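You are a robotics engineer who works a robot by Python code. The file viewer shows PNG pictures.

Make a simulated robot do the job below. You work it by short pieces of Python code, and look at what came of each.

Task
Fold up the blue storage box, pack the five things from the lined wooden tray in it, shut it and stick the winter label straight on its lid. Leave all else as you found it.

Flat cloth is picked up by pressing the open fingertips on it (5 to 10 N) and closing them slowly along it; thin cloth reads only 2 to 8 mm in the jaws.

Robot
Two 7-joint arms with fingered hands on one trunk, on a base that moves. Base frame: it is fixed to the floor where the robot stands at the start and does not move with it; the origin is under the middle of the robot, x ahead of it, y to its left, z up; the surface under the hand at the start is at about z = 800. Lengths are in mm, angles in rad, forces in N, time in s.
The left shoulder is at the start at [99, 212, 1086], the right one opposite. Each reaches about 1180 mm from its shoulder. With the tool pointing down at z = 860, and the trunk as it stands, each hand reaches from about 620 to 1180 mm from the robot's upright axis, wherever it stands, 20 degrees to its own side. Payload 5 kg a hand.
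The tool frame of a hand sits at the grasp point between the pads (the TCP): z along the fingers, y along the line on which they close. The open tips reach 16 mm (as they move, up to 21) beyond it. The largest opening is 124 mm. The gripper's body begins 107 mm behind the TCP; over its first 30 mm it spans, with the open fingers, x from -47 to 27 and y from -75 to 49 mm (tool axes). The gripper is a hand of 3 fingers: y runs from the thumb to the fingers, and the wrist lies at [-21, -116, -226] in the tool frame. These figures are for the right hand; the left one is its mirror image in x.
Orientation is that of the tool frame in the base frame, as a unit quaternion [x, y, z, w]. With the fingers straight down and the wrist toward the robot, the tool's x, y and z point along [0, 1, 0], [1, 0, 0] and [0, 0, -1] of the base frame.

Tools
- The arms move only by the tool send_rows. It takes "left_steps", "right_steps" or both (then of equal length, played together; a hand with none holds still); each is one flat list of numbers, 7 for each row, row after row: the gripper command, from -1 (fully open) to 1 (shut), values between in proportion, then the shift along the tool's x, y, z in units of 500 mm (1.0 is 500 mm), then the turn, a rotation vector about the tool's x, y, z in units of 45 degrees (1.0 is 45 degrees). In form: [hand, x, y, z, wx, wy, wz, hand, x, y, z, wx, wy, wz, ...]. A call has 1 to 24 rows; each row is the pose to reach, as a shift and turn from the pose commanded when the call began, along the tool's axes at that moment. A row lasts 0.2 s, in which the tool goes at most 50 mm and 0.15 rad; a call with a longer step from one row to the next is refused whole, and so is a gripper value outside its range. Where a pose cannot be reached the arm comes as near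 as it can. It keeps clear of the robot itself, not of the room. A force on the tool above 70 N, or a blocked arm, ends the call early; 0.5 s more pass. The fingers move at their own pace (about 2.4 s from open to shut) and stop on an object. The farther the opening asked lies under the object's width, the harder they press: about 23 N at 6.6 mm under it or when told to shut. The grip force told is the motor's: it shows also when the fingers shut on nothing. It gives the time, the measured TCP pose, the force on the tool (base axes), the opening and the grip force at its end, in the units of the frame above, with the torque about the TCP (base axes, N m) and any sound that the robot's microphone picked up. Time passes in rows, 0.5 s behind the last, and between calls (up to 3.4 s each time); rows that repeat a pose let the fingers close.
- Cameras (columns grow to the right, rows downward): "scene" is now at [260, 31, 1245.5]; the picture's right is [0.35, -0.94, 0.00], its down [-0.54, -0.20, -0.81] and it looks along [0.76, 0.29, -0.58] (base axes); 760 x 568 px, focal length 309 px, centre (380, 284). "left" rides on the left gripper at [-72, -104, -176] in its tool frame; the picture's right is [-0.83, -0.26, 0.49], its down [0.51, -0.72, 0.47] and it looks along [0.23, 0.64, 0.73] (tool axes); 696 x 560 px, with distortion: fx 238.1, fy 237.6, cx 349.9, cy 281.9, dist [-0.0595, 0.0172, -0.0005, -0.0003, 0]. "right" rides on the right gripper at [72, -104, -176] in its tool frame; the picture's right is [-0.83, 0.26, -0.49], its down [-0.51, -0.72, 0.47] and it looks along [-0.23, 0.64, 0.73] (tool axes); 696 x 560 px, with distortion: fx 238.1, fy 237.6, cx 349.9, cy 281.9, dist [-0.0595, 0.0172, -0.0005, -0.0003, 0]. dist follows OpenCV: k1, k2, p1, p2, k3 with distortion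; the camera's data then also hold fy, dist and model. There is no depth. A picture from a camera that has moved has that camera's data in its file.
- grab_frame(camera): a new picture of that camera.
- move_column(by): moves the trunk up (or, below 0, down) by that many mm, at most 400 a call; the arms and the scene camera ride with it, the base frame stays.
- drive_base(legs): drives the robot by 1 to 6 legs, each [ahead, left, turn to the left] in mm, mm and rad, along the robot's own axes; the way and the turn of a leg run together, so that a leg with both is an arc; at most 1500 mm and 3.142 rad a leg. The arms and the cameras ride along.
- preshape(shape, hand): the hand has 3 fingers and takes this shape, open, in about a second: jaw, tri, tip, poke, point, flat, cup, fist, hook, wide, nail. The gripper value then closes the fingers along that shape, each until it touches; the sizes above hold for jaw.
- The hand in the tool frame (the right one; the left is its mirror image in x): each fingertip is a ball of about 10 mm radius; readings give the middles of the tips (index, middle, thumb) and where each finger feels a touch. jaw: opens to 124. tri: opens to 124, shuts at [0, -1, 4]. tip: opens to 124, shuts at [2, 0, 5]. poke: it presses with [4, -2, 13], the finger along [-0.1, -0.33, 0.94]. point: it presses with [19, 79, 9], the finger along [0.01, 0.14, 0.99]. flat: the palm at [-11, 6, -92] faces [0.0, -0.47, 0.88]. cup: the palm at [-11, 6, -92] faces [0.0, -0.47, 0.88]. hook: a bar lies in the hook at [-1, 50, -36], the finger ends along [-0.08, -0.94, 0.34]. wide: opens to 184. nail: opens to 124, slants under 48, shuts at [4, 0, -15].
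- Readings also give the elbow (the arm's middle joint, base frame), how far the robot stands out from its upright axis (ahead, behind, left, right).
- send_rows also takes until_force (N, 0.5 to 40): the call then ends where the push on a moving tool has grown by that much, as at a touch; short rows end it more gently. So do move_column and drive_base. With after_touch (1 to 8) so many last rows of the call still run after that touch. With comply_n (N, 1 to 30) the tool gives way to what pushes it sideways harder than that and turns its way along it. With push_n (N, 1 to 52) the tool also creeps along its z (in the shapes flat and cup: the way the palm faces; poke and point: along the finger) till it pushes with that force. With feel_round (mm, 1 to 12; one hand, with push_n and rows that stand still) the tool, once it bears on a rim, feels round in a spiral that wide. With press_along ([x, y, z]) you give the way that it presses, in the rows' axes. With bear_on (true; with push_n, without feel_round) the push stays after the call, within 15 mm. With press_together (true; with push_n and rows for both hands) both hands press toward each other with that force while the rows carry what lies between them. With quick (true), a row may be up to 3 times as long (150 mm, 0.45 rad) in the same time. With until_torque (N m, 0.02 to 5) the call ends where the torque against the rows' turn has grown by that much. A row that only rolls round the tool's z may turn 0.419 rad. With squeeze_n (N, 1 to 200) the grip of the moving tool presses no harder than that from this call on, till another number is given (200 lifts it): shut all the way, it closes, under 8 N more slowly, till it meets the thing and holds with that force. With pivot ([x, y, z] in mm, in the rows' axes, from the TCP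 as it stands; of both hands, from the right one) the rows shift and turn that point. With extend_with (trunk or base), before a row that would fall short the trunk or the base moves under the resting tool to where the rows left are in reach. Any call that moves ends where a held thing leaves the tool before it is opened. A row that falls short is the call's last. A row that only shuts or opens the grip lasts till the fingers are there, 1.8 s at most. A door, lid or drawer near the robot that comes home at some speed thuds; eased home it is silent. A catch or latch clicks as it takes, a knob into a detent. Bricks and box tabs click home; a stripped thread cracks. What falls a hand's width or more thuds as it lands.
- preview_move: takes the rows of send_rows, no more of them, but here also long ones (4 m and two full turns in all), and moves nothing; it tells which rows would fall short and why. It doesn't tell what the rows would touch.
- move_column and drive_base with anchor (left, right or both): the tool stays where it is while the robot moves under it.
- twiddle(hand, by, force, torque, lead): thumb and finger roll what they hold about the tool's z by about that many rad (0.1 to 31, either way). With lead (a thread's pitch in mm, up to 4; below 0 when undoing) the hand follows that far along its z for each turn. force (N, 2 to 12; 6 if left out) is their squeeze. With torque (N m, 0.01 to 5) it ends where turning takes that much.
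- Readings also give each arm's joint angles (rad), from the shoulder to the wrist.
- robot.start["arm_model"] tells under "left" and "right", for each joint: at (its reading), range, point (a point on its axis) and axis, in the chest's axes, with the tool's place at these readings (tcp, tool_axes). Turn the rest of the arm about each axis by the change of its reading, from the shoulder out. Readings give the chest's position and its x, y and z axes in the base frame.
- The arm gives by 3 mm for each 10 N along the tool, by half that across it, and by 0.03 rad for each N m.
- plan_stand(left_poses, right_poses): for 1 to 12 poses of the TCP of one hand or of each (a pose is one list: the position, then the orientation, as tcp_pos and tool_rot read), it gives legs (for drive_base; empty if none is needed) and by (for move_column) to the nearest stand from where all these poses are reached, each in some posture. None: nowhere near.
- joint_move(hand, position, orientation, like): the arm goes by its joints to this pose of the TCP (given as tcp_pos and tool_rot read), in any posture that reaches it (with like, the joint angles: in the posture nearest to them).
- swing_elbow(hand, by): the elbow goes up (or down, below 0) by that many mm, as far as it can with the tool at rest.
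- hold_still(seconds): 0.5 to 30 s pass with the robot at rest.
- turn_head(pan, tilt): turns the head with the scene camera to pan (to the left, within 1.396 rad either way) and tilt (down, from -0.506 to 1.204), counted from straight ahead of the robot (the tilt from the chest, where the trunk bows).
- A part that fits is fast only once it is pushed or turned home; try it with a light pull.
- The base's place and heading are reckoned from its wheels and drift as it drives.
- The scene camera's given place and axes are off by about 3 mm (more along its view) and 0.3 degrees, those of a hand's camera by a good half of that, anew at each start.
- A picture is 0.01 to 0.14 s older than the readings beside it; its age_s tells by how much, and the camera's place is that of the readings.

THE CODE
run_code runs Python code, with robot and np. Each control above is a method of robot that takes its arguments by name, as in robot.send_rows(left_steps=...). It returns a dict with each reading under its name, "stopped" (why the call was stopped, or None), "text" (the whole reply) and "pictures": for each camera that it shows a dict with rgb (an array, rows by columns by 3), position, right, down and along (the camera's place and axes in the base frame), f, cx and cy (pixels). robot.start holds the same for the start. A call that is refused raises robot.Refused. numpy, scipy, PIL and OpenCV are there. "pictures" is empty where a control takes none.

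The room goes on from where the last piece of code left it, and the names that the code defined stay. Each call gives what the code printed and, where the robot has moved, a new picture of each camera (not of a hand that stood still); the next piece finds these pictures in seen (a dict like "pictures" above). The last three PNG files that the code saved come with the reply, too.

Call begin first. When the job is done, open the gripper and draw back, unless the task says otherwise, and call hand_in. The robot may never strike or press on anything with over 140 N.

Request:
begin()

```text
The code runs in /workdir/runs/start0.
time_s: 0.0
left_tcp_pos: [493.1, 514.7, 1058.9]
left_tool_rot: [0.707, 0.707, 0.0, 0.0]
left_ft_force: [-0.3, 0.2, -0.2]
left_torque: [-0.02, 0.04, 0.01]
left_grip_width: 123.7
left_grip_force: 0.0
left_shape: jaw
left_fingertips: [[-9.0, 70.4, 4.0], [16.2, 71.9, 4.7], [0.0, -71.5, 1.3]]
left_joint angles: [0.435, 1.271, 0.956, 2.229, 1.468, -1.763, 0.412]
left_elbow: [96.5, 675.8, 971.6]
right_tcp_pos: [651.8, 44.0, 1000.0]
right_tool_rot: [0.706, 0.708, -0.001, 0.0]
right_ft_force: [-0.4, -0.5, 0.7]
right_torque: [0.03, -0.02, 0.03]
right_grip_width: 123.5
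right_grip_force: 0.0
right_shape: jaw
right_fingertips: [[8.7, 70.9, 4.4], [-15.8, 72.8, 5.1], [0.6, -71.1, 1.8]]
right_joint angles: [2.019, 0.405, -1.049, 2.117, 0.939, -2.011, 1.361]
right_elbow: [547.8, -371.3, 1022.0]
trunk travel left (down, up): [-275.0, 288.0]
robot x, y, heading: [1.6, 0.1, -0.001]
stands out: [748.0, 297.0, 761.0, 458.0]
chest position: [82.2, 0.4, 1098.3]
chest axes: [[0.8074, 0.0, -0.59], [0.0, 1.0, 0.0], [0.59, 0.0, 0.8074]]
head pan, tilt: [0.361, 0.618]
at 0 s; pictures: scene, right, left
```

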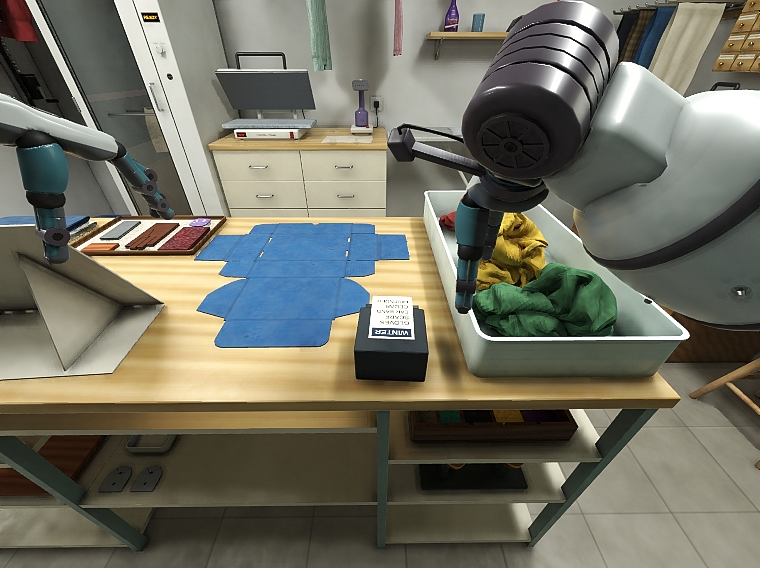

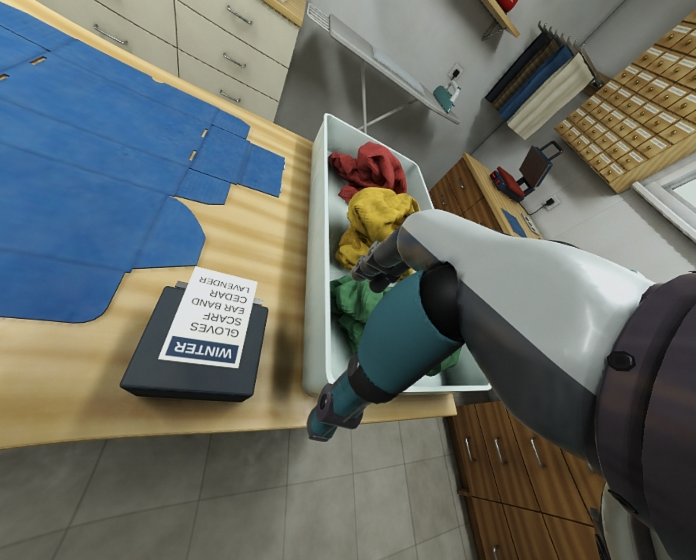

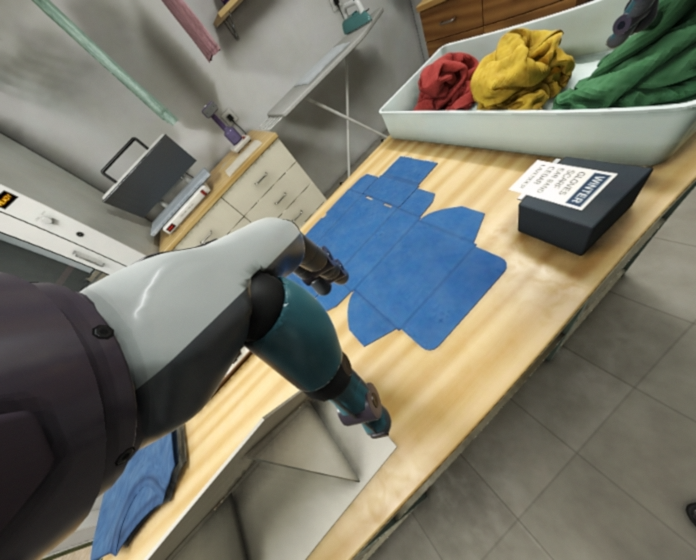

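```python
import numpy as np, cv2, os
from PIL import Image
print(os.getcwd())
st=robot.start
for k,v in st.items():
    if k not in('pictures','text'): print(k,':',v)
P=st['pictures']
for k,v in P.items():
    print(k,{a:b for a,b in v.items() if a!='rgb'})
def crop(img,x0,y0,x1,y1,s,name):
    im=Image.fromarray(img[y0:y1,x0:x1]).resize((int((x1-x0)*s),int((y1-y0)*s)),Image.LANCZOS); im.save(name)
crop(P['scene']['rgb'],0,180,460,420,3,'a.png')
```

```text
/workdir/runs/start0
stopped : None
time_s : 0.0
left_tcp_pos : [493.1, 514.7, 1058.9]
left_tool_rot : [0.707, 0.707, 0.0, 0.0]
left_ft_force : [-0.3, 0.2, -0.2]
left_torque : [-0.02, 0.04, 0.01]
left_grip_width : 123.7
left_grip_force : 0.0
left_shape : jaw
left_fingertips : [[-9.0, 70.4, 4.0], [16.2, 71.9, 4.7], [0.0, -71.5, 1.3]]
left_joint angles : [0.435, 1.271, 0.956, 2.229, 1.468, -1.763, 0.412]
left_elbow : [96.5, 675.8, 971.6]
right_tcp_pos : [651.8, 44.0, 1000.0]
right_tool_rot : [0.706, 0.708, -0.001, 0.0]
right_ft_force : [-0.4, -0.5, 0.7]
right_torque : [0.03, -0.02, 0.03]
right_grip_width : 123.5
right_grip_force : 0.0
right_shape : jaw
right_fingertips : [[8.7, 70.9, 4.4], [-15.8, 72.8, 5.1], [0.6, -71.1, 1.8]]
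right_joint angles : [2.019, 0.405, -1.049, 2.117, 0.939, -2.011, 1.361]
right_elbow : [547.8, -371.3, 1022.0]
trunk travel left (down, up) : [-275.0, 288.0]
robot x, y, heading : [1.6, 0.1, -0.001]
stands out : [748.0, 297.0, 761.0, 458.0]
chest position : [82.2, 0.4, 1098.3]
chest axes : [[0.8074, 0.0, -0.59], [0.0, 1.0, 0.0], [0.59, 0.0, 0.8074]]
head pan, tilt : [0.361, 0.618]
arm_model : {'left': {'at': [0.43529, 1.27095, 0.95609, 2.22861, 1.46817, -1.76348, 0.41225], 'range': [[-1.15192, 2.96706], [-0.40143, 2.56563], [-2.56563, 2.56563], [0.03491, 2.51327], [-2.86234, 2.86234], [-2.00713, 2.00713], [-3.00197, 3.00197]], 'point': [[20.0, 127.9, 0.0], [20.0, 211.7, 0.0], [37.9, 348.8, -38.4], [86.5, 677.5, -94.0], [105.2, 654.3, 48.8], [128.5, 536.3, 323.9], [181.1, 536.3, 308.0]], 'axis': [[0.0, -1.0, 0.0], [0.9068, 0.0, 0.4216], [-0.1245, -0.9554, 0.2678], [0.9731, -0.1703, -0.1552], [-0.0773, 0.3932, -0.9162], [-0.1162, -0.9162, -0.3834], [-0.9571, 0.0001, 0.2899]], 'slides': [False, False, False, False, False, False, False], 'tcp': [355.0, 514.9, 210.1], 'tool_axes': [[0.0001, 1.0, 0.0], [0.8075, -0.0001, 0.5899], [0.5899, -0.0001, -0.8075]]}, 'right': {'at': [2.0197, 0.40457, -1.04807, 2.11621, 0.93969, -2.00992, 1.36066], 'range': [[-1.15192, 2.96706], [-0.40143, 2.56563], [-2.56563, 2.56563], [0.03491, 2.51327], [-2.86234, 2.86234], [-2.00713, 2.00713], [-3.00197, 3.00197]], 'point': [[20.0, -128.0, 0.0], [20.0, -211.7, 0.0], [138.9, -268.2, 57.2], [419.5, -371.4, 212.3], [396.8, -243.6, 278.6], [291.0, 22.2, 369.9], [343.7, 22.2, 354.0]], 'axis': [[0.0, -1.0, 0.0], [0.4339, 0.0, -0.9009], [0.8282, -0.3936, 0.3989], [-0.553, -0.4589, 0.6954], [-0.3522, 0.8852, 0.304], [0.2834, -0.2087, 0.936], [0.9571, 0.0, -0.2898]], 'slides': [False, False, False, False, False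, False, False], 'tcp': [517.6, 43.6, 256.2], 'tool_axes': [[0.0001, 1.0, 0.0001], [0.8074, -0.0001, 0.59], [0.59, 0.0001, -0.8074]]}}
scene {'position': array([ 260. ,   31. , 1245.5]), 'right': array([ 0.3536, -0.9354,  0.    ]), 'down': array([-0.5421, -0.2049, -0.8149]), 'along': array([ 0.7623,  0.2882, -0.5795]), 'f': 308.7, 'cx': 380.0, 'cy': 284.0, 'age_s': 0.12}
right {'position': array([ 549.2,  117.1, 1175.7]), 'right': array([ 0.2629, -0.8302,  0.4915]), 'down': array([-0.7224, -0.5072, -0.4702]), 'along': array([ 0.6396, -0.2315, -0.733 ]), 'f': 238.1, 'cx': 349.9, 'cy': 281.9, 'fy': 237.6, 'dist': array([-0.0595,  0.0172, -0.0005, -0.0003,  0.    ]), 'model': 'radial', 'age_s': 0.124}
left {'position': array([ 389.4,  442.3, 1234.6]), 'right': array([-0.2626, -0.8303, -0.4915]), 'down': array([-0.722 ,  0.507 , -0.4707]), 'along': array([ 0.6401,  0.2312, -0.7327]), 'f': 238.1, 'cx': 349.9, 'cy': 281.9, 'fy': 237.6, 'dist': array([-0.0595,  0.0172, -0.0005, -0.0003,  0.    ]), 'model': 'radial', 'age_s': 0.122}
at 0 s; pictures: a.png
```

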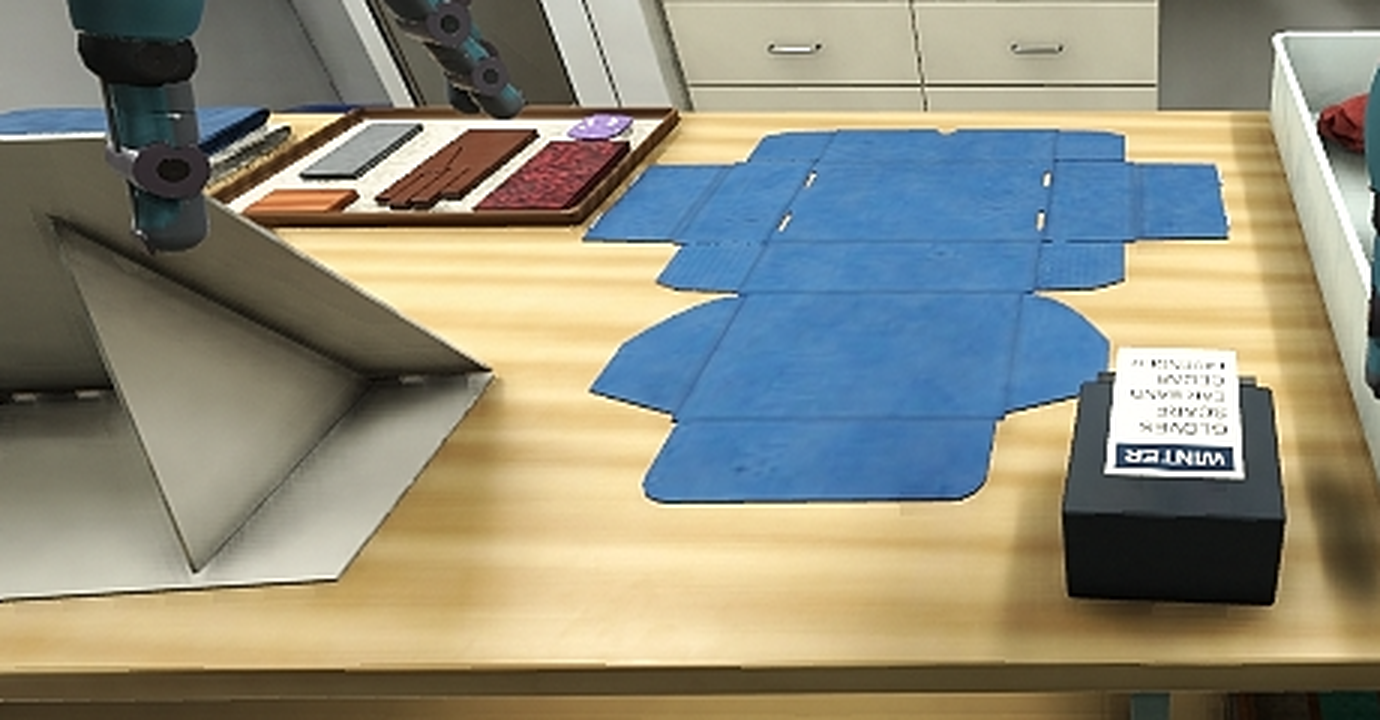

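```python
from scipy.spatial.transform import Rotation as Rot
np.set_printoptions(precision=1,suppress=True,linewidth=160)
def ray(c,u,v):
    fy=c.get('fy',c['f'])
    if 'dist' in c and c['dist'] is not None:
        K=np.array([[c['f'],0,c['cx']],[0,fy,c['cy']],[0,0,1.]])
        p=cv2.undistortPointsIter(np.array([[[u,v]]],float),K,np.array(c['dist'],float),None,None,(3,50,1e-9))[0,0]
    else: p=np.array([(u-c['cx'])/c['f'],(v-c['cy'])/fy])
    d=np.array(c['along'])+p[0]*np.array(c['right'])+p[1]*np.array(c['down'])
    return d/np.linalg.norm(d)
def bp(c,u,v,z=800):
    d=ray(c,u,v); o=np.array(c['position'],float); return o+d*(z-o[2])/d[2]
def proj(c,Pw):
    Pw=np.atleast_2d(np.array(Pw,float))-np.array(c['position'])
    z=Pw@np.array(c['along']); x=Pw@np.array(c['right'])/z; y=Pw@np.array(c['down'])/z
    if 'dist' in c and c['dist'] is not None:
        k1,k2,p1,p2,k3=c['dist']; r2=x*x+y*y; s=1+k1*r2+k2*r2*r2+k3*r2**3
        x,y=x*s+2*p1*x*y+p2*(r2+2*x*x), y*s+p1*(r2+2*y*y)+2*p2*x*y
    uv=np.stack([c['cx']+c['f']*x,c['cy']+c.get('fy',c['f'])*y],1)
    uv[z<=0]=-1e4
    return uv
def tri(obs):
    A=np.zeros((3,3));b=np.zeros(3)
    for c,u,v in obs:
        d=ray(c,u,v);M=np.eye(3)-np.outer(d,d);A+=M;b+=M@np.array(c['position'])
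    p=np.linalg.solve(A,b)
    return p,[float(np.linalg.norm(proj(c,p)[0]-[u,v]).round(1)) for c,u,v in obs]
def getpic(cam):
    r=robot.grab_frame(camera=cam); return r['pictures'][cam]
S0=P['scene']
for n,(u,v) in dict(edgeL=(0,404),edgeR=(679,399),farL=(230,217),farR=(420,217),tuck1=(215,347),tuck2=(328,346),front1=(280,224),front2=(352,224)).items():
    print(n,bp(S0,u,v))
pics=[]
for i,(p,t) in enumerate([(1.1,0.5),(-0.4,0.5),(-1.2,0.5)]):
    robot.turn_head(pan=p,tilt=t); c=getpic('scene'); pics.append(c); Image.fromarray(c['rgb']).save(f'h{i}.png')
r=robot.turn_head(pan=0.36,tilt=0.618)
print(r['text'])
```

```text
edgeL [317.8 707.  800. ]
edgeR [ 715.5 -319.2  800. ]
farL [1043.5  902.   800. ]
farR [1284.3  265.   800. ]
tuck1 [536.4 476.8 800. ]
tuck2 [616.  273.6 800. ]
front1 [1056.7  698.6  800. ]
front2 [1144.   467.8  800. ]
time_s: 7.1
left_tcp_pos: [493.1, 514.7, 1058.9]
left_tool_rot: [0.707, 0.707, 0.0, 0.0]
left_ft_force: [0.3, -0.4, -0.2]
left_torque: [0.01, 0.03, 0.0]
left_grip_width: 123.7
left_grip_force: 0.1
left_shape: jaw
left_fingertips: [[-9.0, 70.4, 4.0], [16.2, 71.9, 4.7], [0.0, -71.5, 1.3]]
left_joint angles: [0.435, 1.271, 0.956, 2.229, 1.468, -1.763, 0.412]
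left_elbow: [96.5, 675.8, 971.6]
right_tcp_pos: [651.9, 44.0, 1000.0]
right_tool_rot: [0.706, 0.708, -0.001, 0.0]
right_ft_force: [-0.5, 0.1, 0.7]
right_torque: [-0.01, 0.0, -0.03]
right_grip_width: 123.6
right_grip_force: 0.2
right_shape: jaw
right_fingertips: [[8.7, 70.9, 4.4], [-15.8, 72.8, 5.1], [0.6, -71.1, 1.8]]
right_joint angles: [2.019, 0.405, -1.049, 2.117, 0.939, -2.011, 1.361]
right_elbow: [547.8, -371.3, 1022.0]
trunk travel left (down, up): [-275.0, 288.0]
robot x, y, heading: [1.6, 0.1, -0.001]
stands out: [748.0, 297.0, 761.0, 458.0]
chest position: [82.2, 0.4, 1098.3]
chest axes: [[0.8074, 0.0, -0.59], [0.0, 1.0, 0.0], [0.59, 0.0, 0.8074]]
head pan, tilt: [0.36, 0.62]
at 7 s; pictures: scene, h0.png, h1.png, h2.png
```

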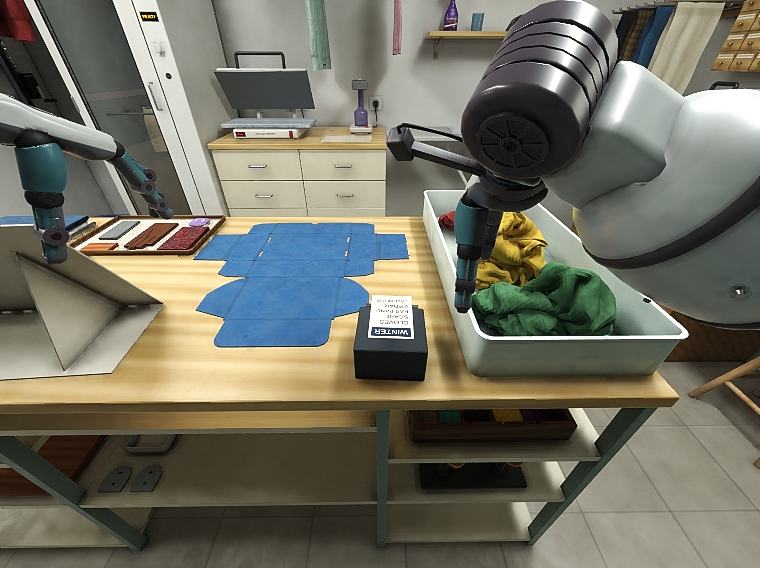

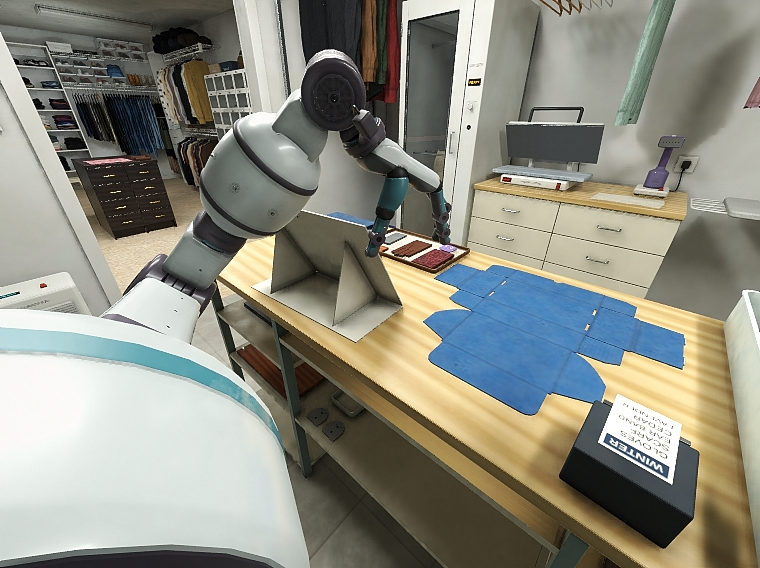

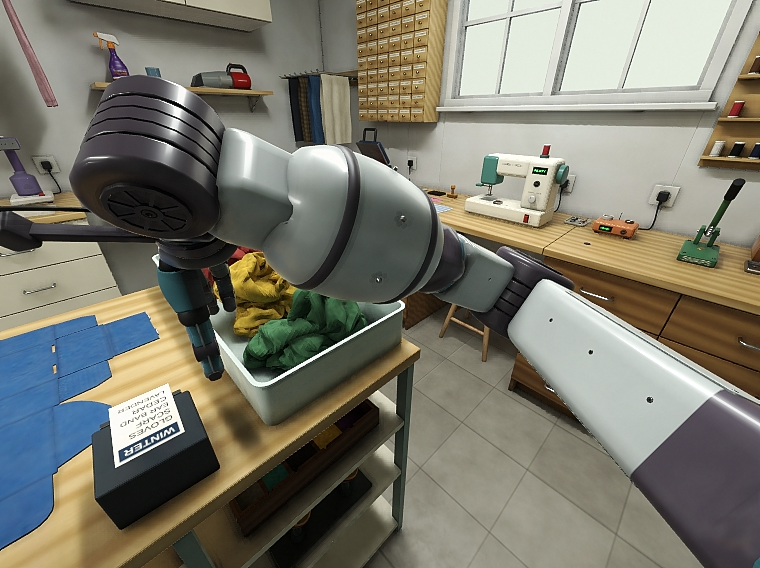

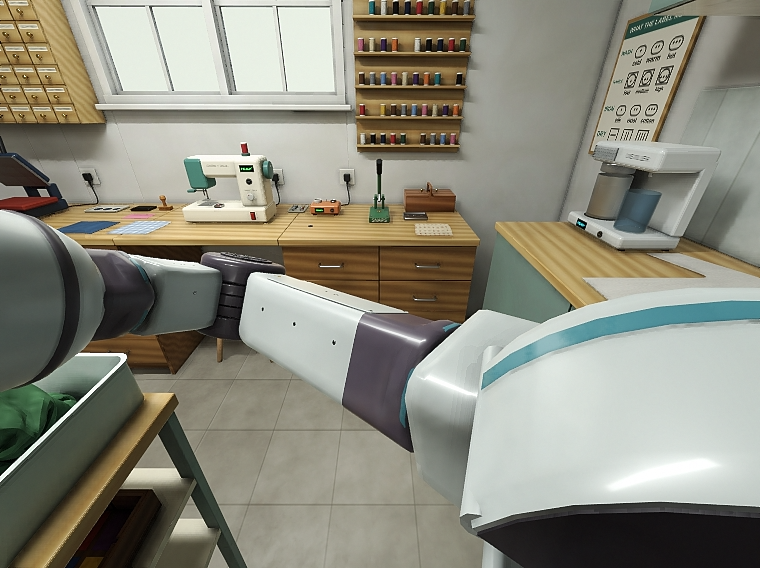

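```python
LAST=dict(r)
def upd(r):
    global LAST
    LAST=dict(r); return r
def pose(h,r=None):
    r=r or LAST
    return np.array(r[h+'_tcp_pos'],float), Rot.from_quat(r[h+'_tool_rot'])
def brief(r=None,hs=('left','right')):
    r=r or LAST
    s=f"t={r.get('time_s')} stop={r.get('stopped')}"
    for h in hs:
        s+=f"\n {h}: p={r[h+'_tcp_pos']} q={r[h+'_tool_rot']} F={r[h+'_ft_force']} w={r[h+'_grip_width']} gf={r[h+'_grip_force']} elbow={r[h+'_elbow']}"
    print(s)
r=upd(robot.move_column(by=280)); print(r['text']); print(r.keys())
pics=[]
for i,(p,t) in enumerate([(1.2,0.6),(0.36,0.6),(-0.6,0.6)]):
    robot.turn_head(pan=p,tilt=t); c=getpic('scene'); pics.append(c); Image.fromarray(c['rgb']).save(f'h{i}.png')
r=upd(robot.turn_head(pan=0.6,tilt=0.7))
```

```text
time_s: 11.1
left_tcp_pos: [495.3, 514.9, 1337.1]
left_tool_rot: [0.708, 0.707, -0.001, -0.002]
left_ft_force: [0.4, 0.1, 0.3]
left_torque: [0.0, 0.04, 0.01]
left_grip_width: 123.7
left_grip_force: 0.2
left_shape: jaw
left_fingertips: [[-9.0, 70.4, 4.0], [16.2, 71.9, 4.7], [0.0, -71.5, 1.3]]
left_joint angles: [0.391, 1.333, 0.407, 2.086, 1.377, -1.669, 0.41]
left_elbow: [66.5, 678.2, 1283.0]
right_tcp_pos: [654.3, 43.3, 1277.2]
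right_tool_rot: [0.706, 0.708, 0.0, 0.0]
right_ft_force: [0.5, 0.1, 0.0]
right_torque: [-0.01, 0.01, 0.03]
right_grip_width: 123.6
right_grip_force: 0.1
right_shape: jaw
right_fingertips: [[8.7, 70.9, 4.4], [-15.8, 72.8, 5.1], [0.6, -71.1, 1.8]]
right_joint angles: [1.463, 0.353, -0.969, 1.915, 0.789, -1.944, 1.138]
right_elbow: [457.4, -350.5, 1271.1]
trunk travel left (down, up): [-555.0, 8.0]
robot x, y, heading: [1.8, 0.1, -0.001]
stands out: [749.0, 260.0, 766.0, 435.0]
chest position: [-6.4, 0.5, 1374.8]
chest axes: [[0.9878, -0.0002, -0.1556], [0.0002, 1.0, -0.0001], [0.1556, 0.0001, 0.9878]]
head pan, tilt: [0.36, 0.62]
dict_keys(['stopped', 'text', 'time_s', 'left_tcp_pos', 'left_tool_rot', 'left_ft_force', 'left_torque', 'left_grip_width', 'left_grip_force', 'left_shape', 'left_fingertips', 'left_joint angles', 'left_elbow', 'right_tcp_pos', 'right_tool_rot', 'right_ft_force', 'right_torque', 'right_grip_width', 'right_grip_force', 'right_shape', 'right_fingertips', 'right_joint angles', 'right_elbow', 'trunk travel left (down, up)', 'robot x, y, heading', 'stands out', 'chest position', 'chest axes', 'head pan, tilt', 'pictures'])
at 18 s; pictures: scene, right, left, h0.png, h1.png, h2.png
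```

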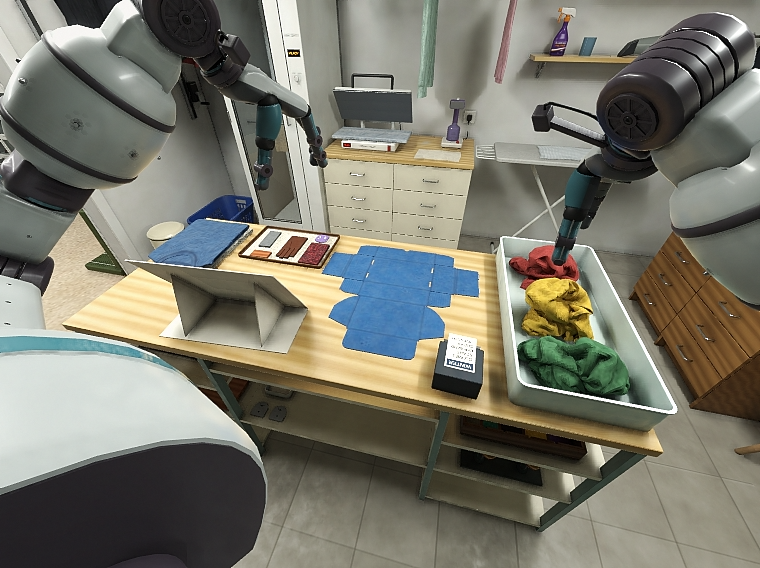

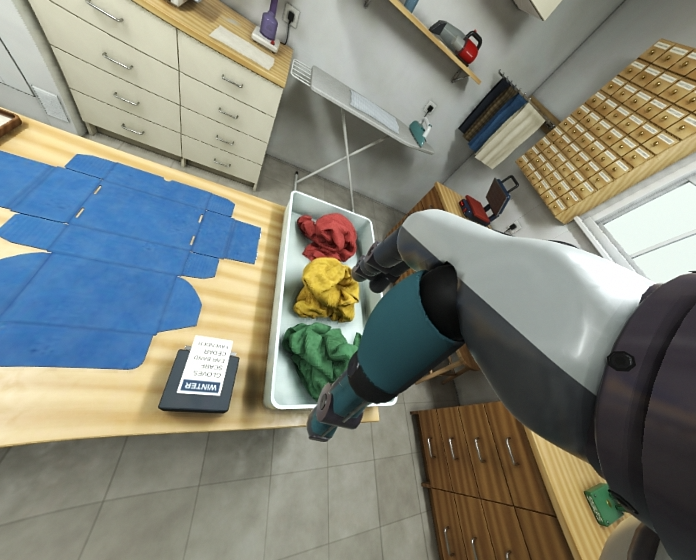

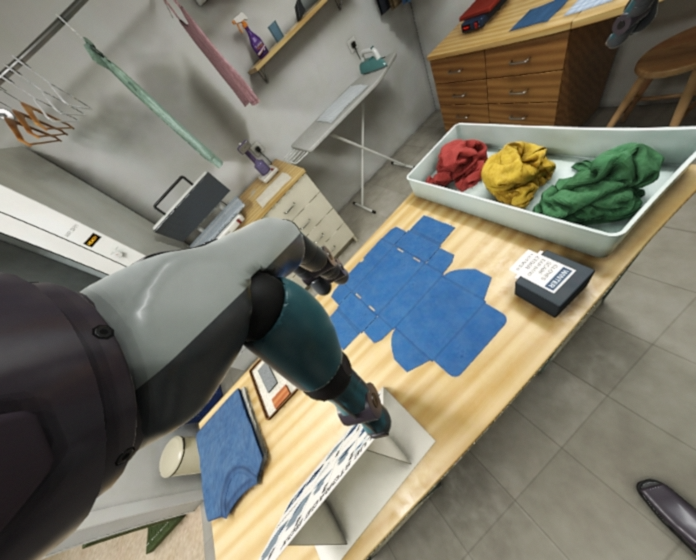

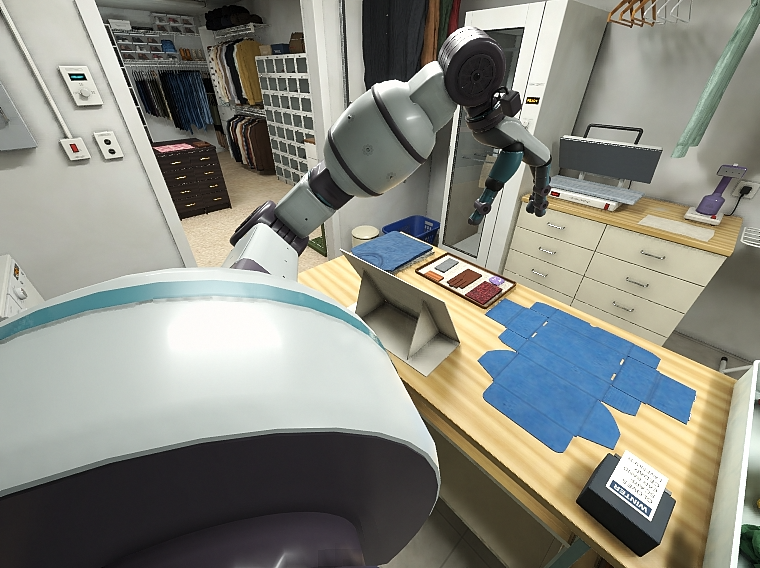

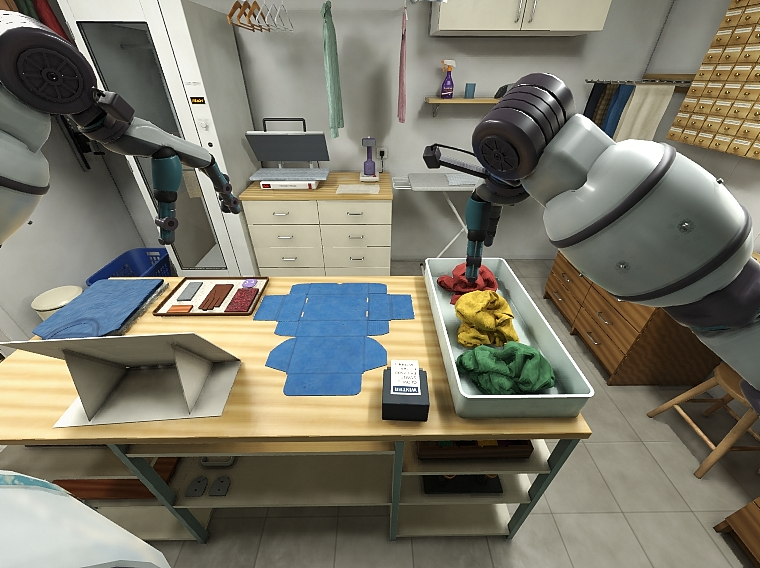

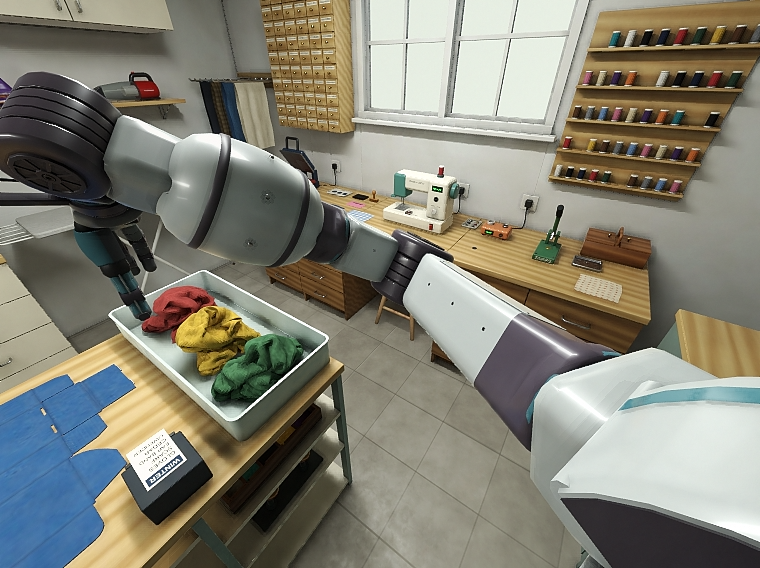

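```python
TH=0.370
def Rz(a): return np.array([[np.cos(a),-np.sin(a),0],[np.sin(a),np.cos(a),0],[0,0,1.]])
def T2B(p): return np.array(p,float)@Rz(TH).T
def B2T(p): return np.array(p,float)@Rz(TH)
def ortho(c,u0,u1,v0,v1,z,s,grid=100,name=None,f=None):
    # up = +u, left = +v
    f=f or T2B
    H=int((u1-u0)*s);W=int((v1-v0)*s)
    uu=u1-(np.arange(H)+.5)/s; vv=v1-(np.arange(W)+.5)/s
    U,V=np.meshgrid(uu,vv,indexing='ij')
    pts=f(np.stack([U.ravel(),V.ravel(),np.full(U.size,z)],1))
    uv=proj(c,pts).astype(np.float32).reshape(H,W,2)
    im=cv2.remap(c['rgb'],uv[...,0],uv[...,1],cv2.INTER_CUBIC)
    im=np.ascontiguousarray(im)
    if grid:
        for u in np.arange(np.ceil(u0/grid)*grid,u1,grid):
            y=int((u1-u)*s); cv2.line(im,(0,y),(8,y),(255,0,0),1); cv2.putText(im,str(int(u)),(10,y+4),0,0.4,(255,0,0),1)
            for v in np.arange(np.ceil(v0/grid)*grid,v1,grid):
                x=int((v1-v)*s); cv2.drawMarker(im,(x,y),(255,0,0),cv2.MARKER_CROSS,5,1)
        for v in np.arange(np.ceil(v0/grid)*grid,v1,grid):
            x=int((v1-v)*s); cv2.putText(im,str(int(v)),(x-12,12),0,0.4,(255,0,0),1)
    if name: Image.fromarray(im).save(name)
    return im
ortho(pics[1],-500,3500,-2500,2500,0,0.22,500,'a.png')
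ortho(pics[2],-500,3500,-2500,2500,0,0.22,500,'b.png')
ortho(pics[1],500,1400,-650,1500,800,0.6,100,'c.png')
for c,pts in [(pics[1],[(271,268),(388,274)]),(pics[2],[(382,322),(411,341),(432,361),(347,320)])]:
    for p in pts: print(B2T(bp(c,*p,0)))
```

```text
[2679.9 1006.7    0. ]
[2559.7 -118.5    0. ]
[ 1072.6 -1548.7     0. ]
[  792.1 -1498.5    -0. ]
[  588.1 -1417.6     0. ]
[ 1305.4 -1416.4     0. ]
at 18 s; pictures: a.png, b.png, c.png
```

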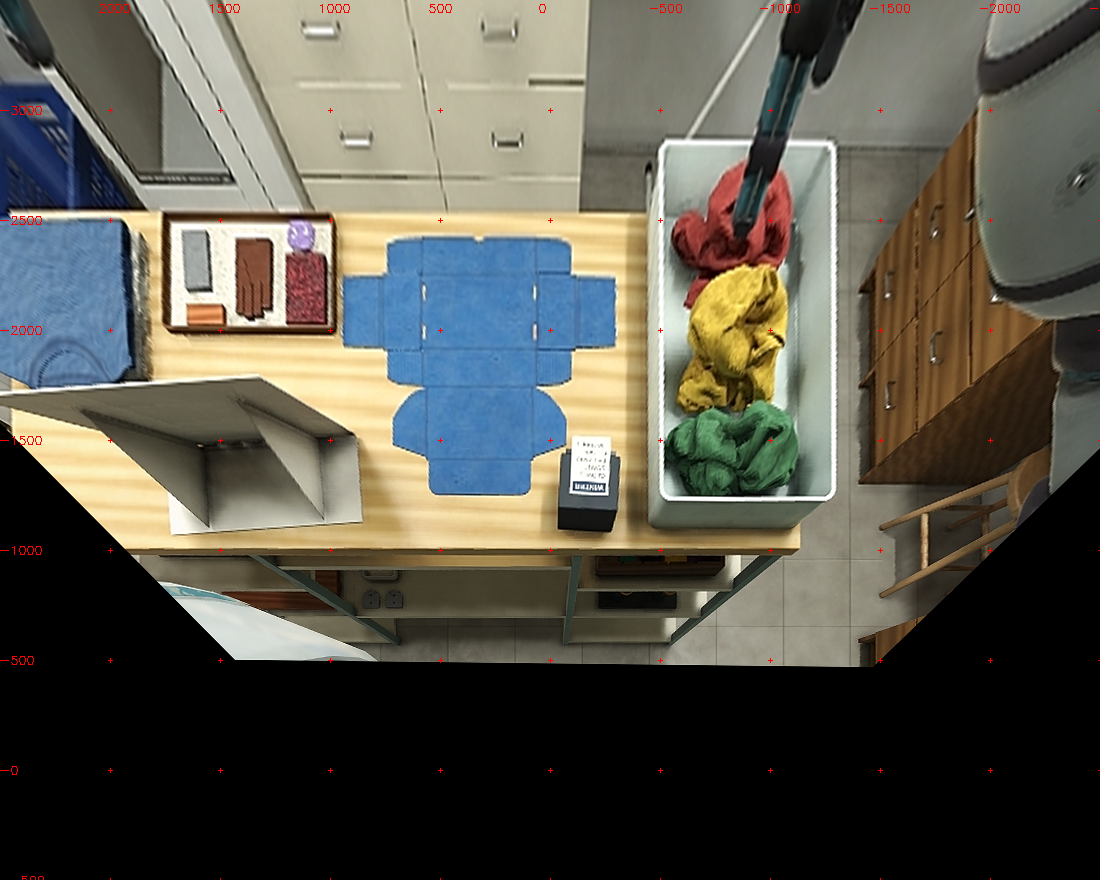

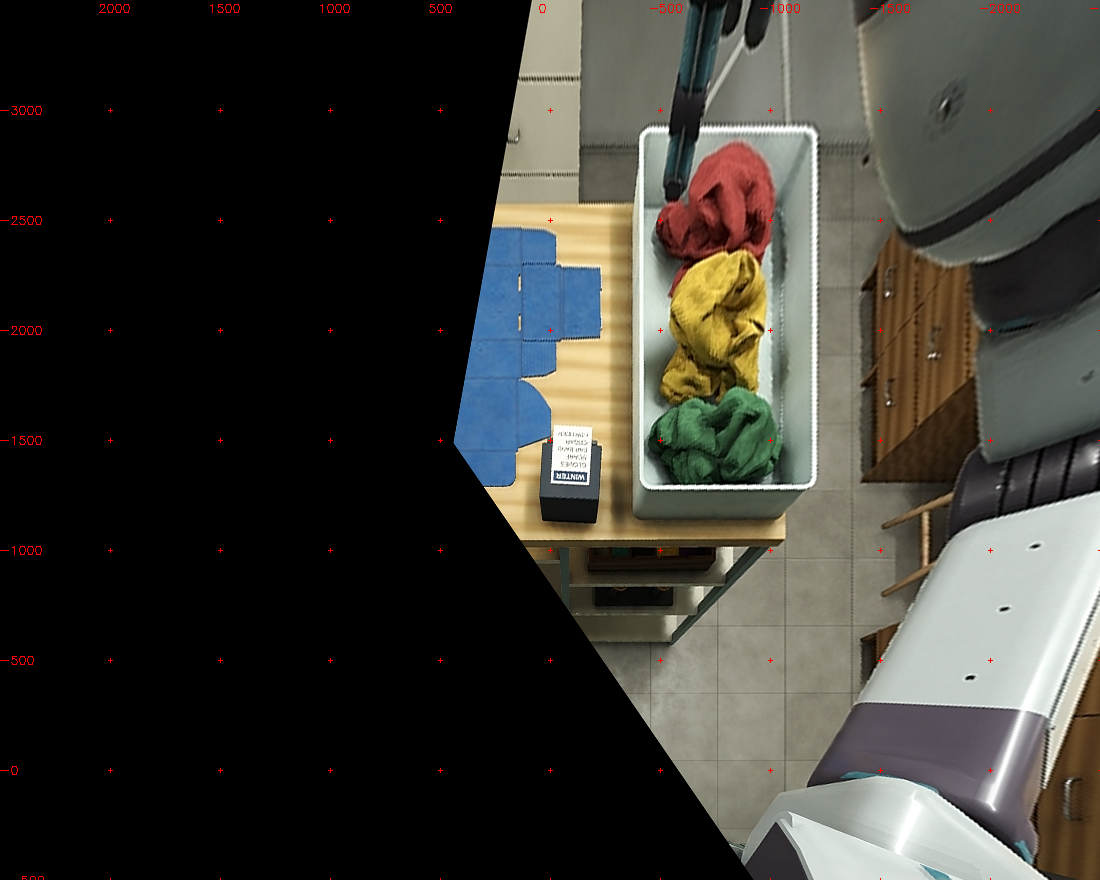

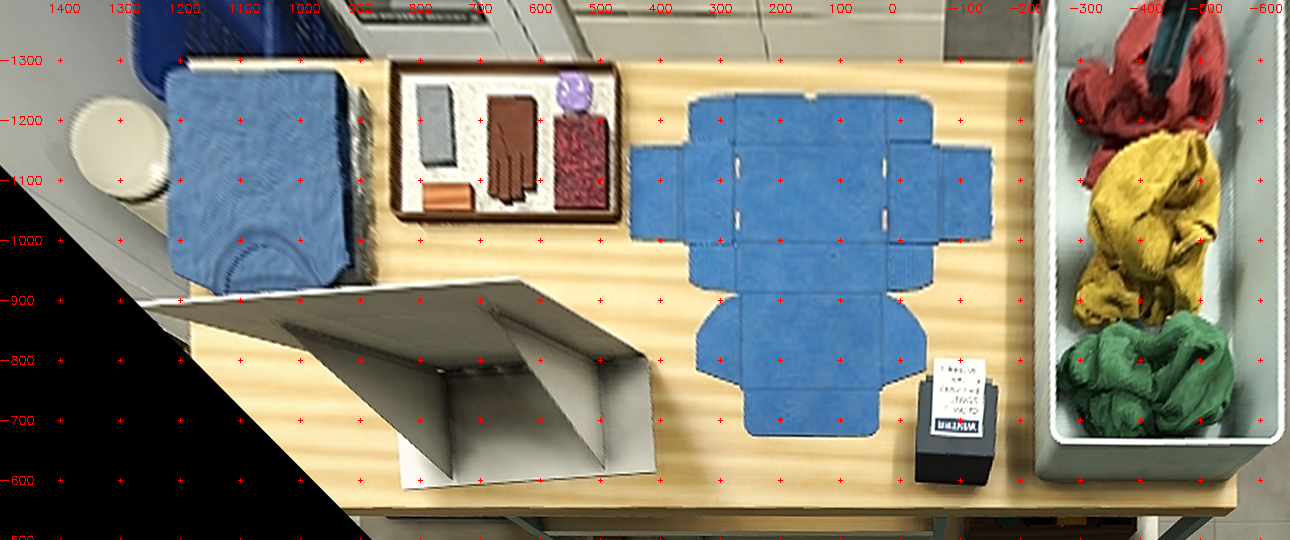

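```python
AM=robot.start['arm_model']
def fk(h,q,r=None,full=False):
    r=r or LAST
    m=AM[h]; Rm=np.eye(3); t=np.zeros(3); pts=[]; axs=[]
    for i in range(7):
        a=np.array(m['axis'][i]); a=a/np.linalg.norm(a); p=np.array(m['point'][i])
        pts.append(Rm@p+t); axs.append(Rm@a)
        Ri=Rot.from_rotvec(a*(q[i]-m['at'][i])).as_matrix()
        t=Rm@(p-Ri@p)+t; Rm=Rm@Ri
    tcp=Rm@np.array(m['tcp'])+t; Rt=Rm@np.array(m['tool_axes']).T
    C=np.array(r['chest axes']).T; c0=np.array(r['chest position'])
    if full: return C@tcp+c0, C@Rt, np.array(pts)@C.T+c0, np.array(axs)@C.T
    return C@tcp+c0, C@Rt
for h in('left','right'):
    p,Rm,pts,_=fk(h,LAST[h+'_joint angles'],full=True); print(p,LAST[h+'_tcp_pos']); print(np.round(Rm,2)); print(pts)
for q in ([0,0,0,0.04,0,0,0],[0.2,0.05,0,1.9,0,0,0],[0.2,0.05,0,1.9,1.57,-1.0,0],[0.5,0.05,0,1.9,0,0,0],[0.5,0.05,0,1.9,0,1,0],[0.5,0.05,0,1.9,0,0,1]):
    for h in('left','right'):
        p,Rm,pts,_=fk(h,q,full=True); print(q,h,p,'elbow',pts[3],'wr',pts[5],'z',np.round(Rm[:,2],2).tolist(),'y',np.round(Rm[:,1],2).tolist())
```

```text
[ 493.1  515.7 1337.4] [494.0, 515.2, 1338.3]
[[ 0.  1. -0.]
 [ 1. -0.  0.]
 [ 0. -0. -1.]]
[[  10.7  128.6 1371. ]
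 [  10.7  212.4 1371. ]
 [  18.7  351.9 1338.2]
 [  66.   680.8 1282.8]
 [ 176.5  656.5 1374.8]
 [ 377.7  537.3 1563.1]
 [ 410.7  537.2 1519.2]]
[ 651.6   44.3 1278.8] [651.7, 44.3, 1279.9]
[[-0.  1.  0.]
 [ 1.  0.  0.]
 [ 0.  0. -1.]]
[[  10.7 -127.3 1371. ]
 [  10.7 -211.  1371. ]
 [ 140.9 -260.4 1336.4]
 [ 459.9 -347.7 1272.8]
 [ 508.4 -230.9 1345.2]
 [ 535.5   22.5 1504.2]
 [ 568.7   22.5 1460.3]]
[0, 0, 0, 0.04, 0, 0, 0] left [-185.5  191.3  214.9] elbow [-27.6 212.5 892.7] wr [-113.9  212.6  458.1] z [-0.69, 0.0, -0.72] y [0.72, -0.0, -0.69]
[0, 0, 0, 0.04, 0, 0, 0] right [-185.2 -189.6  214.9] elbow [ -27.6 -211.   892.8] wr [-113.7 -211.   458.2] z [-0.69, 0.0, -0.72] y [0.72, 0.0, -0.69]
[0.2, 0.05, 0, 1.9, 0, 0, 0] left [ 740.7  207.7 1073.1] elbow [ 68.1 236.4 895.2] wr [ 492.3  231.1 1023.2] z [0.96, 0.02, -0.27] y [0.27, -0.05, 0.96]
[0.2, 0.05, 0, 1.9, 0, 0, 0] right [ 740.6 -206.1 1073.4] elbow [  68.1 -234.9  895.3] wr [ 492.2 -229.5 1023.4] z [0.96, -0.02, -0.27] y [0.27, 0.05, 0.96]
[0.2, 0.05, 0, 1.9, 1.57, -1.0, 0] left [ 576.8   -5.  1067.2] elbow [ 68.1 236.4 895.2] wr [ 492.3  230.9 1023.2] z [-0.07, -0.99, -0.08] y [0.93, -0.09, 0.36]
[0.2, 0.05, 0, 1.9, 1.57, -1.0, 0] right [ 576.8    6.4 1067.4] elbow [  68.1 -234.9  895.3] wr [ 492.2 -229.5 1023.3] z [-0.07, 0.99, -0.08] y [0.93, 0.09, 0.36]
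[0.5, 0.05, 0, 1.9, 0, 0, 0] left [ 796.1  207.7 1302.2] elbow [206.2 236.4 933.5] wr [ 573.6  231.1 1181.1] z [1.0, 0.02, 0.03] y [-0.03, -0.05, 1.0]
[0.5, 0.05, 0, 1.9, 0, 0, 0] right [ 795.9 -206.1 1302.4] elbow [ 206.1 -234.9  933.5] wr [ 573.4 -229.5 1181.2] z [1.0, -0.02, 0.03] y [-0.03, 0.05, 1.0]
[0.5, 0.05, 0, 1.9, 0, 1, 0] left [ 591.3  198.1 1432.7] elbow [206.2 236.4 933.5] wr [ 573.6  231.1 1181.1] z [0.52, -0.03, 0.86] y [-0.86, -0.04, 0.52]
[0.5, 0.05, 0, 1.9, 0, 1, 0] right [ 591.  -196.6 1432.9] elbow [ 206.1 -234.9  933.5] wr [ 573.4 -229.5 1181.2] z [0.52, 0.03, 0.86] y [-0.86, 0.04, 0.51]
[0.5, 0.05, 0, 1.9, 0, 0, 1] left [ 772.9  179.4 1330.5] elbow [206.2 236.4 933.5] wr [ 573.6  231.1 1181.1] z [0.84, -0.5, 0.22] y [0.19, 0.64, 0.74]
[0.5, 0.05, 0, 1.9, 0, 0, 1] right [ 772.7 -177.9 1330.7] elbow [ 206.1 -234.9  933.5] wr [ 573.4 -229.5 1181.2] z [0.84, 0.5, 0.22] y [0.19, -0.64, 0.74]
at 18 s; pictures: none, as the robot has not moved
```

```python
def jm(h,p,Rm,like=None):
    Rm=Rm if isinstance(Rm,Rot) else Rot.from_matrix(Rm)
    kw=dict(hand=h,position=[float(x) for x in p],orientation=[float(x) for x in Rm.as_quat()])
    if like is not None: kw['like']=[float(x) for x in like]
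    return upd(robot.joint_move(**kw))
QT=[0.15,0.08,0,2.3,0,-0.6,0]
for h in('left','right'):
    p,Rm,pts,_=fk(h,QT,full=True); print(p,pts[3],pts[5])
    try:
        r=jm(h,p,Rm,QT)
    except robot.Refused as e: print('ref',e)
print(LAST['text'])
```

```text
[ 652.1  209.  1145.2] [ 44.3 250.7 893.9] [ 398.8  229.4 1158.8]
[ 651.8 -207.4 1145.1] [  44.1 -249.3  893.9] [ 398.6 -227.9 1158.7]
time_s: 24.8
left_tcp_pos: [651.7, 210.7, 1144.9]
left_tool_rot: [0.625, 0.598, 0.379, 0.33]
left_ft_force: [0.3, 0.5, 0.2]
left_torque: [-0.03, -0.01, 0.03]
left_grip_width: 123.8
left_grip_force: 0.0
left_shape: jaw
left_fingertips: [[-9.0, 70.4, 4.0], [16.2, 71.9, 4.7], [0.0, -71.5, 1.3]]
left_joint angles: [0.744, 1.047, -1.023, 2.299, -0.677, -1.101, 1.515]
left_elbow: [171.1, 611.4, 1159.8]
right_tcp_pos: [652.7, -207.3, 1144.6]
right_tool_rot: [0.598, 0.626, 0.328, 0.377]
right_ft_force: [0.7, -0.5, -0.7]
right_torque: [0.0, 0.06, 0.0]
right_grip_width: 123.7
right_grip_force: 0.1
right_shape: jaw
right_fingertips: [[8.7, 70.9, 4.4], [-15.8, 72.8, 5.1], [0.6, -71.1, 1.8]]
right_joint angles: [0.794, 1.059, -1.079, 2.3, -0.667, -1.119, 1.534]
right_elbow: [182.6, -610.9, 1173.0]
trunk travel left (down, up): [-555.0, 8.0]
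robot x, y, heading: [1.6, 0.1, -0.001]
stands out: [706.0, 260.0, 697.0, 698.0]
chest position: [-9.3, 0.8, 1374.4]
chest axes: [[0.9883, 0.0, -0.1527], [0.0, 1.0, -0.0001], [0.1527, 0.0001, 0.9883]]
head pan, tilt: [0.6, 0.7]
at 25 s; pictures: scene, right, left
```

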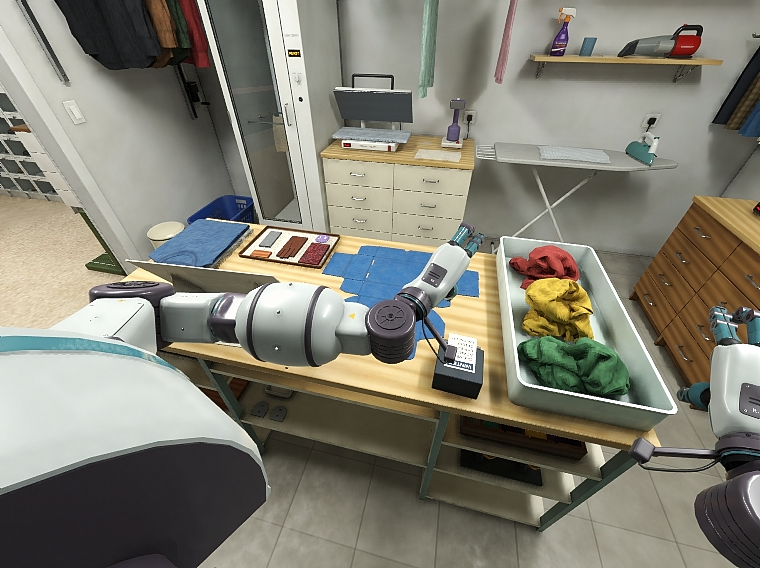

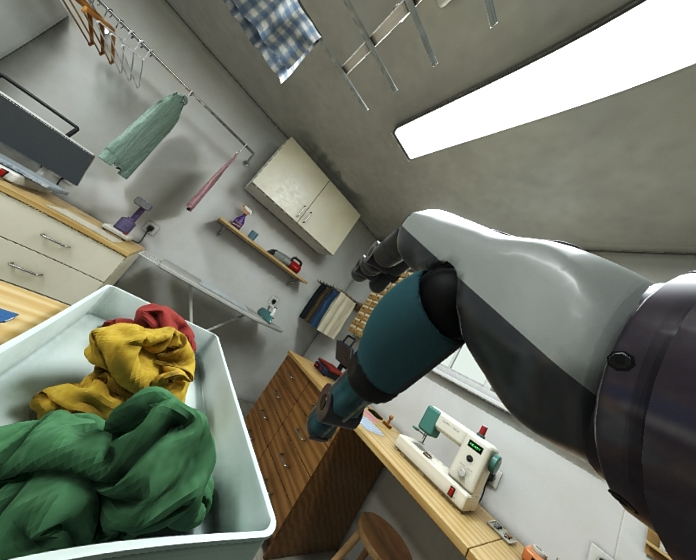

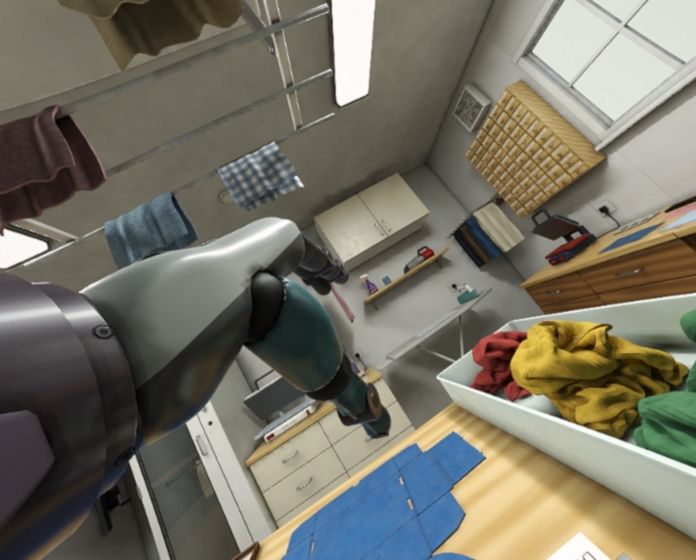

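```python
for h in('left','right'):
    r=upd(robot.swing_elbow(hand=h,by=-270))
    print(r['stopped'],r[h+'_elbow'],r['stands out'],r[h+'_joint angles'])
print(r['text'][:300])
r=upd(robot.turn_head(pan=0,tilt=1.2))
```

```text
None [44.5, 278.2, 897.2] [706.0, 260.0, 343.0, 698.0] [0.148, 0.141, -0.031, 2.299, -0.07, -0.6, 0.113]
None [47.4, -319.9, 907.7] [706.0, 260.0, 343.0, 392.0] [0.155, 0.237, -0.087, 2.302, -0.187, -0.613, 0.297]
time_s: 31.3
left_tcp_pos: [651.7, 210.4, 1145.2]
left_tool_rot: [0.627, 0.597, 0.377, 0.329]
left_ft_force: [-0.9, 0.7, -0.7]
left_torque: [0.01, -0.03, -0.01]
left_grip_width: 123.8
left_grip_force: 0.1
left_shape: jaw
left_fingertips: [[-9.0, 70.4, 4.0], [16.2, 71.9, 4.7], [0.0, -71.5, 1.3]]
left
at 33 s; pictures: scene
```

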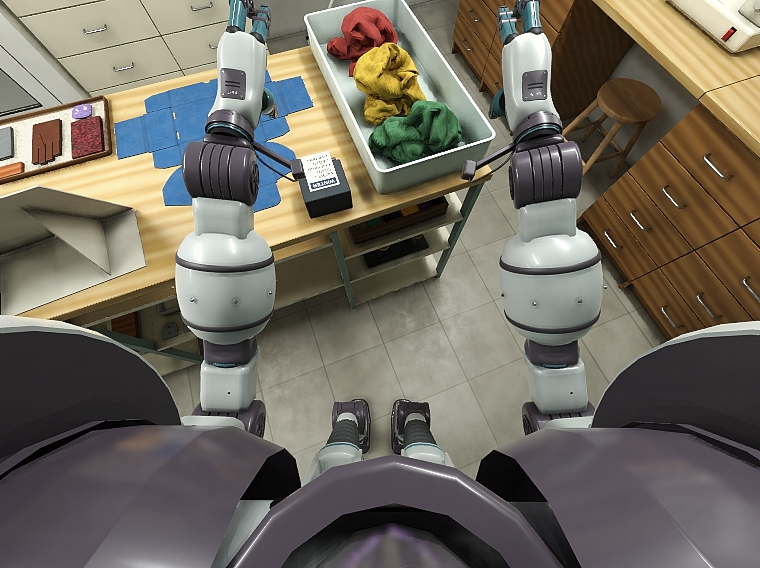

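```python
pics=[]
for i,(p,t) in enumerate([(-1.3,0.6),(-0.7,0.7)]):
    robot.turn_head(pan=p,tilt=t); c=getpic('scene'); pics.append(c); Image.fromarray(c['rgb']).save(f'h{i}.png')
r=upd(robot.turn_head(pan=0,tilt=0.6))
ortho(pics[0],-1500,1500,-2500,500,0,0.3,500,'a.png');
```

```text
at 37 s; pictures: scene, h0.png, h1.png, a.png
```

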